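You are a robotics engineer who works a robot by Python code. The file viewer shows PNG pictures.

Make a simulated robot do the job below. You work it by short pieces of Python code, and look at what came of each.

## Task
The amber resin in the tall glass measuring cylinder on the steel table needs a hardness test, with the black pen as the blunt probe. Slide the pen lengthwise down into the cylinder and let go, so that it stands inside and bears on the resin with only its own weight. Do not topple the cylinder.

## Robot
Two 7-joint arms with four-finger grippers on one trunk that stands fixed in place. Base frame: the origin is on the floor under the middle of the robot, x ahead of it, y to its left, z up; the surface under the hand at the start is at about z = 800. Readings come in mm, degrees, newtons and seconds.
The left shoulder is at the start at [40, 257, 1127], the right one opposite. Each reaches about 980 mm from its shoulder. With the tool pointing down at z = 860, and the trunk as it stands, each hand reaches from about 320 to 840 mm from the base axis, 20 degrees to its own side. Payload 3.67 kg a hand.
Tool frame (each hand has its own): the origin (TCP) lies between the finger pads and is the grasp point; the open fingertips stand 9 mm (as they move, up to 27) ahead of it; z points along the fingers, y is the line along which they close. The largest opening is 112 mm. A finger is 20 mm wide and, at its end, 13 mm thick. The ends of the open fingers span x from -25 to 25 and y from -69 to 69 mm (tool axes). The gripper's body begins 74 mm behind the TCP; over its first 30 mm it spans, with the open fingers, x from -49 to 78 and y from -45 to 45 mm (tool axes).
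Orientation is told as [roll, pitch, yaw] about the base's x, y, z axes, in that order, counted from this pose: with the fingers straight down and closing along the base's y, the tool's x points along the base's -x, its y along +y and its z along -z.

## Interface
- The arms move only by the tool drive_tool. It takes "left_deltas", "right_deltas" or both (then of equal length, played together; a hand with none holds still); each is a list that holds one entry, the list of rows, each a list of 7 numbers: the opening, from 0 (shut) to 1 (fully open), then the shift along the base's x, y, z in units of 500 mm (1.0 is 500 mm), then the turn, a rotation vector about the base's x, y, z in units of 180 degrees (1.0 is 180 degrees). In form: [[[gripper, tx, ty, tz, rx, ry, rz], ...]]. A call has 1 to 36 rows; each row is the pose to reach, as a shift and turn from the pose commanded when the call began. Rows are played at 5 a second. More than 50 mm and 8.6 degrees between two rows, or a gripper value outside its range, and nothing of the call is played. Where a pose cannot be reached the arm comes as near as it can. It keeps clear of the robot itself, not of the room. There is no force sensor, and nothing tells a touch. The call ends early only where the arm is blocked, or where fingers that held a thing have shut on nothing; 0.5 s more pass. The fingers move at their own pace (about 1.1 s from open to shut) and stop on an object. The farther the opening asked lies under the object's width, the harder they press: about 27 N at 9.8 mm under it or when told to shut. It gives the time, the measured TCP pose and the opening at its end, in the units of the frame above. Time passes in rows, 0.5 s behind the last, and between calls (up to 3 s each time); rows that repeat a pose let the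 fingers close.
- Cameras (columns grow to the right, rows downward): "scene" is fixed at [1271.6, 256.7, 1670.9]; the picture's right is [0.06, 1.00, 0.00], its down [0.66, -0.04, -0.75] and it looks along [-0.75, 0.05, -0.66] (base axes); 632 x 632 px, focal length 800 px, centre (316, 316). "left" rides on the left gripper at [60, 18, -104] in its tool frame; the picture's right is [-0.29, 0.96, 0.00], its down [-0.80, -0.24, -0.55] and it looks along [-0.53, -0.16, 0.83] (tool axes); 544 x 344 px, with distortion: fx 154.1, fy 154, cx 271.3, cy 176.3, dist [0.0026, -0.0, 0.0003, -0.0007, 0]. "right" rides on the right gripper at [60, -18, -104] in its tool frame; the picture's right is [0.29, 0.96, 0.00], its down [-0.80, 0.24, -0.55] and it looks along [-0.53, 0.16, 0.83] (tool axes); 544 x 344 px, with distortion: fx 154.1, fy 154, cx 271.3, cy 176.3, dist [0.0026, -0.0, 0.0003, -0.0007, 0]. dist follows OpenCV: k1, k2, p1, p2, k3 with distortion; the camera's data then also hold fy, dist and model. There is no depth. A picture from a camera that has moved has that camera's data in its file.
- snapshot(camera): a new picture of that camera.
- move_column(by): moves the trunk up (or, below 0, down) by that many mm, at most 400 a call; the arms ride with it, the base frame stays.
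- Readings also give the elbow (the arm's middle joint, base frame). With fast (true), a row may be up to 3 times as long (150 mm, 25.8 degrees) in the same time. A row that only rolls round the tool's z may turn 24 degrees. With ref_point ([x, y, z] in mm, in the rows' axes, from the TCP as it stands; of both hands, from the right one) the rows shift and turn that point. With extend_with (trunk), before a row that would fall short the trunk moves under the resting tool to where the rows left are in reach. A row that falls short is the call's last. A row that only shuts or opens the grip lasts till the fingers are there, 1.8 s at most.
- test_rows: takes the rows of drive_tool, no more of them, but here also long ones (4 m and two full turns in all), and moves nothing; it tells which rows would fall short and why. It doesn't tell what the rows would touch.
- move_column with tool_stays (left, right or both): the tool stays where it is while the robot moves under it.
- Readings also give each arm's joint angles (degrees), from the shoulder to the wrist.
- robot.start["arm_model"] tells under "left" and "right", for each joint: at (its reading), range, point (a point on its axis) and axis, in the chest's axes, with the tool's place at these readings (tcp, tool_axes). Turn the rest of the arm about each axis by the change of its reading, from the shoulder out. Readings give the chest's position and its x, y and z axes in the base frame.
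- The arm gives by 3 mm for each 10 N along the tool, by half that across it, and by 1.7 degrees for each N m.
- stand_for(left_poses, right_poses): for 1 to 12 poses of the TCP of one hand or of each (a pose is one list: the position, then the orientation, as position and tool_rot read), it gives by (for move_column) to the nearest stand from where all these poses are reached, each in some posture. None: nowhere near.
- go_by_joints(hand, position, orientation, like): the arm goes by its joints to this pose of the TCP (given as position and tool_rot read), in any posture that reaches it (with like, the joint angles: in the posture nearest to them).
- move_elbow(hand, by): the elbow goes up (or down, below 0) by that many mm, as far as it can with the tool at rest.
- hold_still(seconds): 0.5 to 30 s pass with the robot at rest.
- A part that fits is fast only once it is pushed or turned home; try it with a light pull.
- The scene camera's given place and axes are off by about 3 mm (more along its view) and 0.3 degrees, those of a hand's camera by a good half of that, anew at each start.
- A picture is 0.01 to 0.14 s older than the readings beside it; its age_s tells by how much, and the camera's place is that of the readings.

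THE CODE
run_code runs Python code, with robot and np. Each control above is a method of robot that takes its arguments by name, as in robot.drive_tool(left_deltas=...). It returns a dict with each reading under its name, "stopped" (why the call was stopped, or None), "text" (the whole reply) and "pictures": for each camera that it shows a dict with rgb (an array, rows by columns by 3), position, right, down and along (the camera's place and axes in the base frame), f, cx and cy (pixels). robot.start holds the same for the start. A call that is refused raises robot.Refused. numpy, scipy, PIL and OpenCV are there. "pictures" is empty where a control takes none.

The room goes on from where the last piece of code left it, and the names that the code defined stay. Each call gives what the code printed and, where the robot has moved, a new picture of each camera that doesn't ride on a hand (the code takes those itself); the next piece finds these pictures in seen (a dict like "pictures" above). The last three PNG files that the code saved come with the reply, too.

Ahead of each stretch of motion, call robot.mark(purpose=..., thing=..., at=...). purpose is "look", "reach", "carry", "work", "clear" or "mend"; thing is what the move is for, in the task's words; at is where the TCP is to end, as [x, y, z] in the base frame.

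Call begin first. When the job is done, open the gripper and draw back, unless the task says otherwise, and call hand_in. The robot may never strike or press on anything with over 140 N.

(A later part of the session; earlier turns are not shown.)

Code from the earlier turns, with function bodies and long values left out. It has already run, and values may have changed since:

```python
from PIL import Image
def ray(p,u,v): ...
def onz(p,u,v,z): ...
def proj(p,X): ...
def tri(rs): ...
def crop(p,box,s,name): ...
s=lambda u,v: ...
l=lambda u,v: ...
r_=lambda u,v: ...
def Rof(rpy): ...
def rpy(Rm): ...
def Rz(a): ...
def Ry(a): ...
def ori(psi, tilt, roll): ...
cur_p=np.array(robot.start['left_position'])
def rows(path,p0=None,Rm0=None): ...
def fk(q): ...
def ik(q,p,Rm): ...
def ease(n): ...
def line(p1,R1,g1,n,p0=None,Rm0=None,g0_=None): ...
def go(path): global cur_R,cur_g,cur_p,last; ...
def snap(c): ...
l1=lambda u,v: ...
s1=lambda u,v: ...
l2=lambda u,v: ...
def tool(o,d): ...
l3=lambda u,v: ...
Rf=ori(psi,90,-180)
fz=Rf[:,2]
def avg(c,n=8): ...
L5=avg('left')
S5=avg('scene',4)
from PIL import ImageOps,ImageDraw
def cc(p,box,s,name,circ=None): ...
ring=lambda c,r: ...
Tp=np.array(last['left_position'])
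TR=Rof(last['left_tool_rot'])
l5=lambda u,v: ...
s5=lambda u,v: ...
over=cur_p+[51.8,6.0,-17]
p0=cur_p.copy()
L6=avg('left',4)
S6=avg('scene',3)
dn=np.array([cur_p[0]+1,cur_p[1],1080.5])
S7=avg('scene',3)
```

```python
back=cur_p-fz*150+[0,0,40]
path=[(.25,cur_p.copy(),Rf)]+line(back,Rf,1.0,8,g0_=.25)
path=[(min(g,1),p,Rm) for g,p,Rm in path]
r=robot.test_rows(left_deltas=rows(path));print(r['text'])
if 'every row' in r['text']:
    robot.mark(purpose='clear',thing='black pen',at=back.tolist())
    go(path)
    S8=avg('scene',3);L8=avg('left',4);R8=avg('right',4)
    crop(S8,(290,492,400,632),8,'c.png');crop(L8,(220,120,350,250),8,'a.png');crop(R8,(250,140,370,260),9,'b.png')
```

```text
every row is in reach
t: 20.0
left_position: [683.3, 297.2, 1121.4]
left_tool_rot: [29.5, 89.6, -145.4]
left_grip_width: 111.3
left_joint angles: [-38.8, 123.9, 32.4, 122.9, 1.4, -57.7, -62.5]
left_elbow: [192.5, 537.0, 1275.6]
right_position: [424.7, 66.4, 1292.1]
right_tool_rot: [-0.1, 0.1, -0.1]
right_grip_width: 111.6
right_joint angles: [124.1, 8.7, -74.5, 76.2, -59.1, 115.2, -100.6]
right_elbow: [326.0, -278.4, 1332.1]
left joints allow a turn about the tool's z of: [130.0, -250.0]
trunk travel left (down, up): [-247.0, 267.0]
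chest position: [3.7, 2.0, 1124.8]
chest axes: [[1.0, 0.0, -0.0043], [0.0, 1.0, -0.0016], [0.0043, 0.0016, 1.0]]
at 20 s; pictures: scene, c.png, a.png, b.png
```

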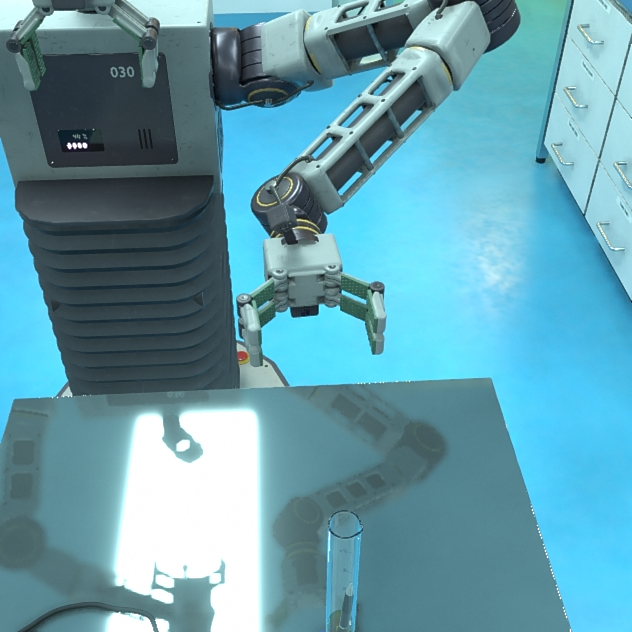

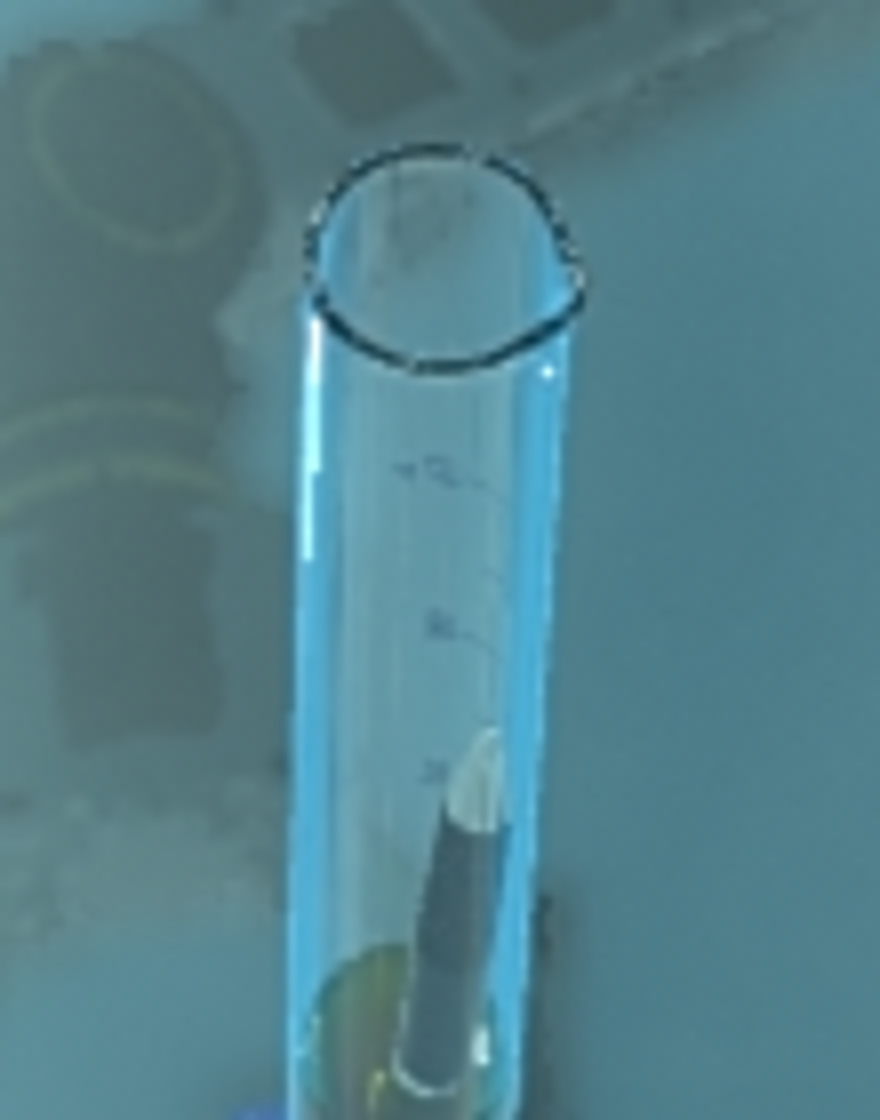

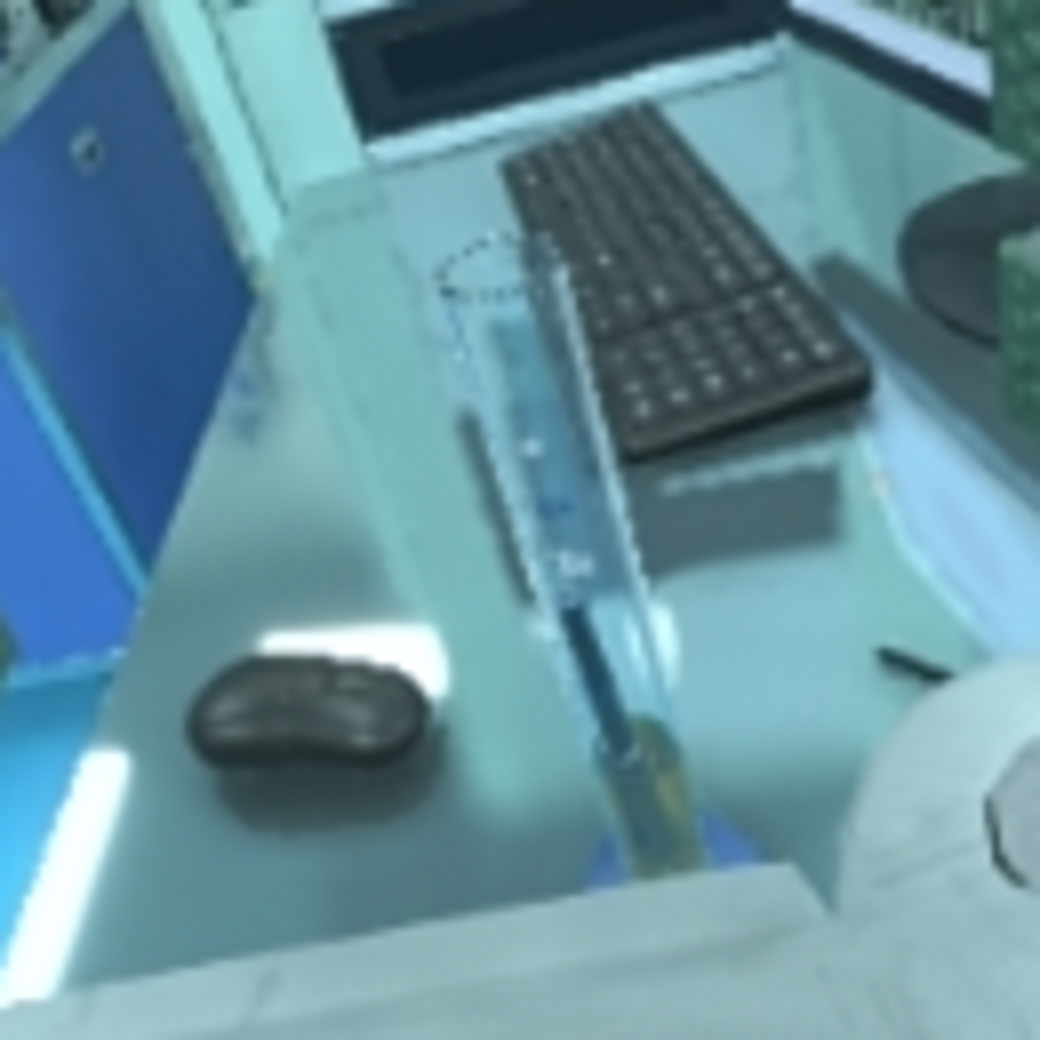

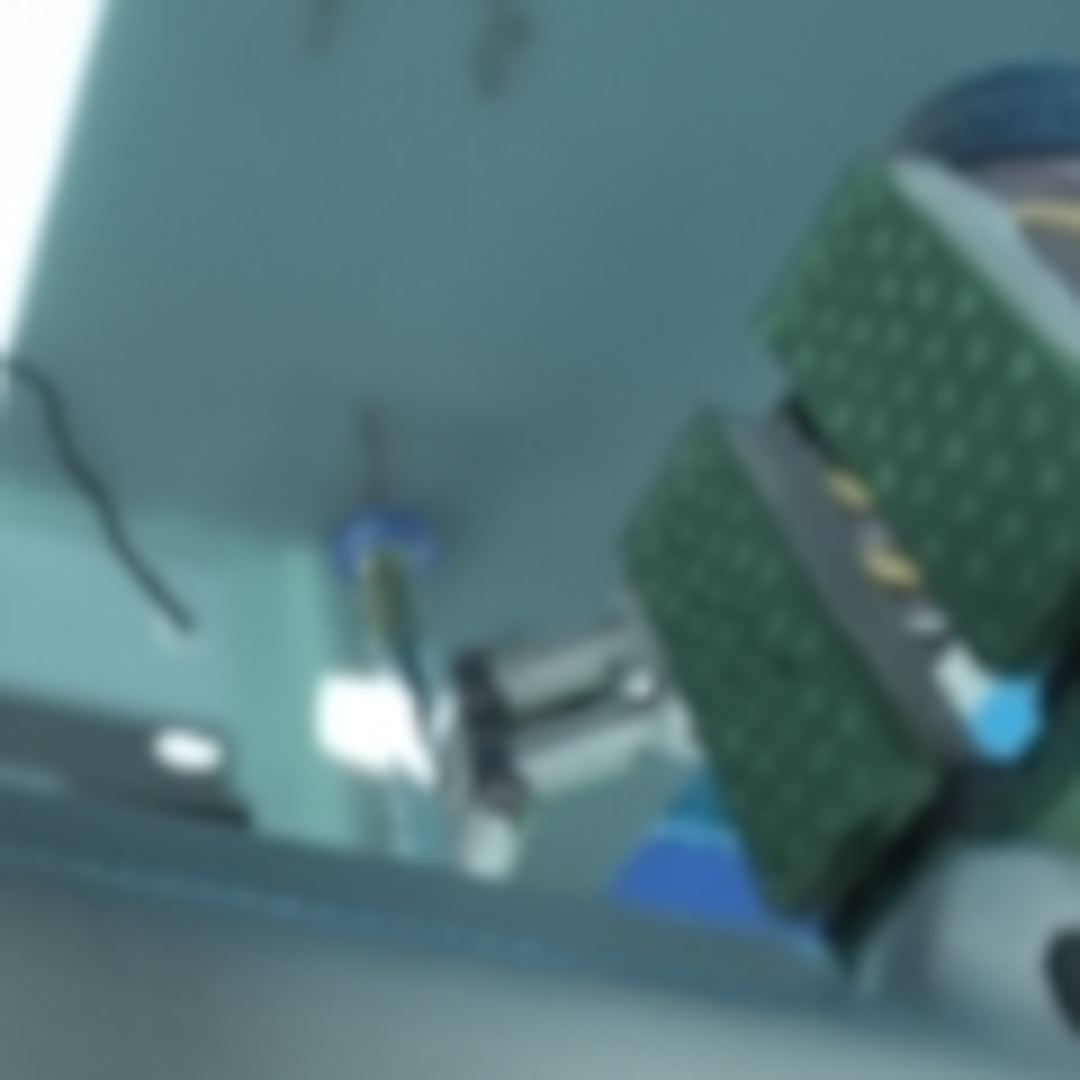

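```python
for a,b in [((572,606),(475,815)),((622,755),(428,1070))]:
    X,e_=tri([ray(L8,220+a[0]/8,120+a[1]/8),ray(S8,290+b[0]/8,492+b[1]/8)]);print(X.round(1),np.round(e_,1))
S9=avg('scene',3);print(np.abs(S9['rgb'][500:,320:370].astype(float)-S8['rgb'][500:,320:370]).mean())
print('rim now',onz(S8,290+440/8,492+258/8,1050).round(1))
```

```text
[856.1 316.2 935.3] [0.4 0.4]
[854.8 313.  869.6] [0.6 0.6]
0.5303535353535354
rim now [ 852.1  309.8 1050. ]
at 20 s; pictures: none, as the robot has not moved
```

Request:
hand_in()

```text
Handed in.
```

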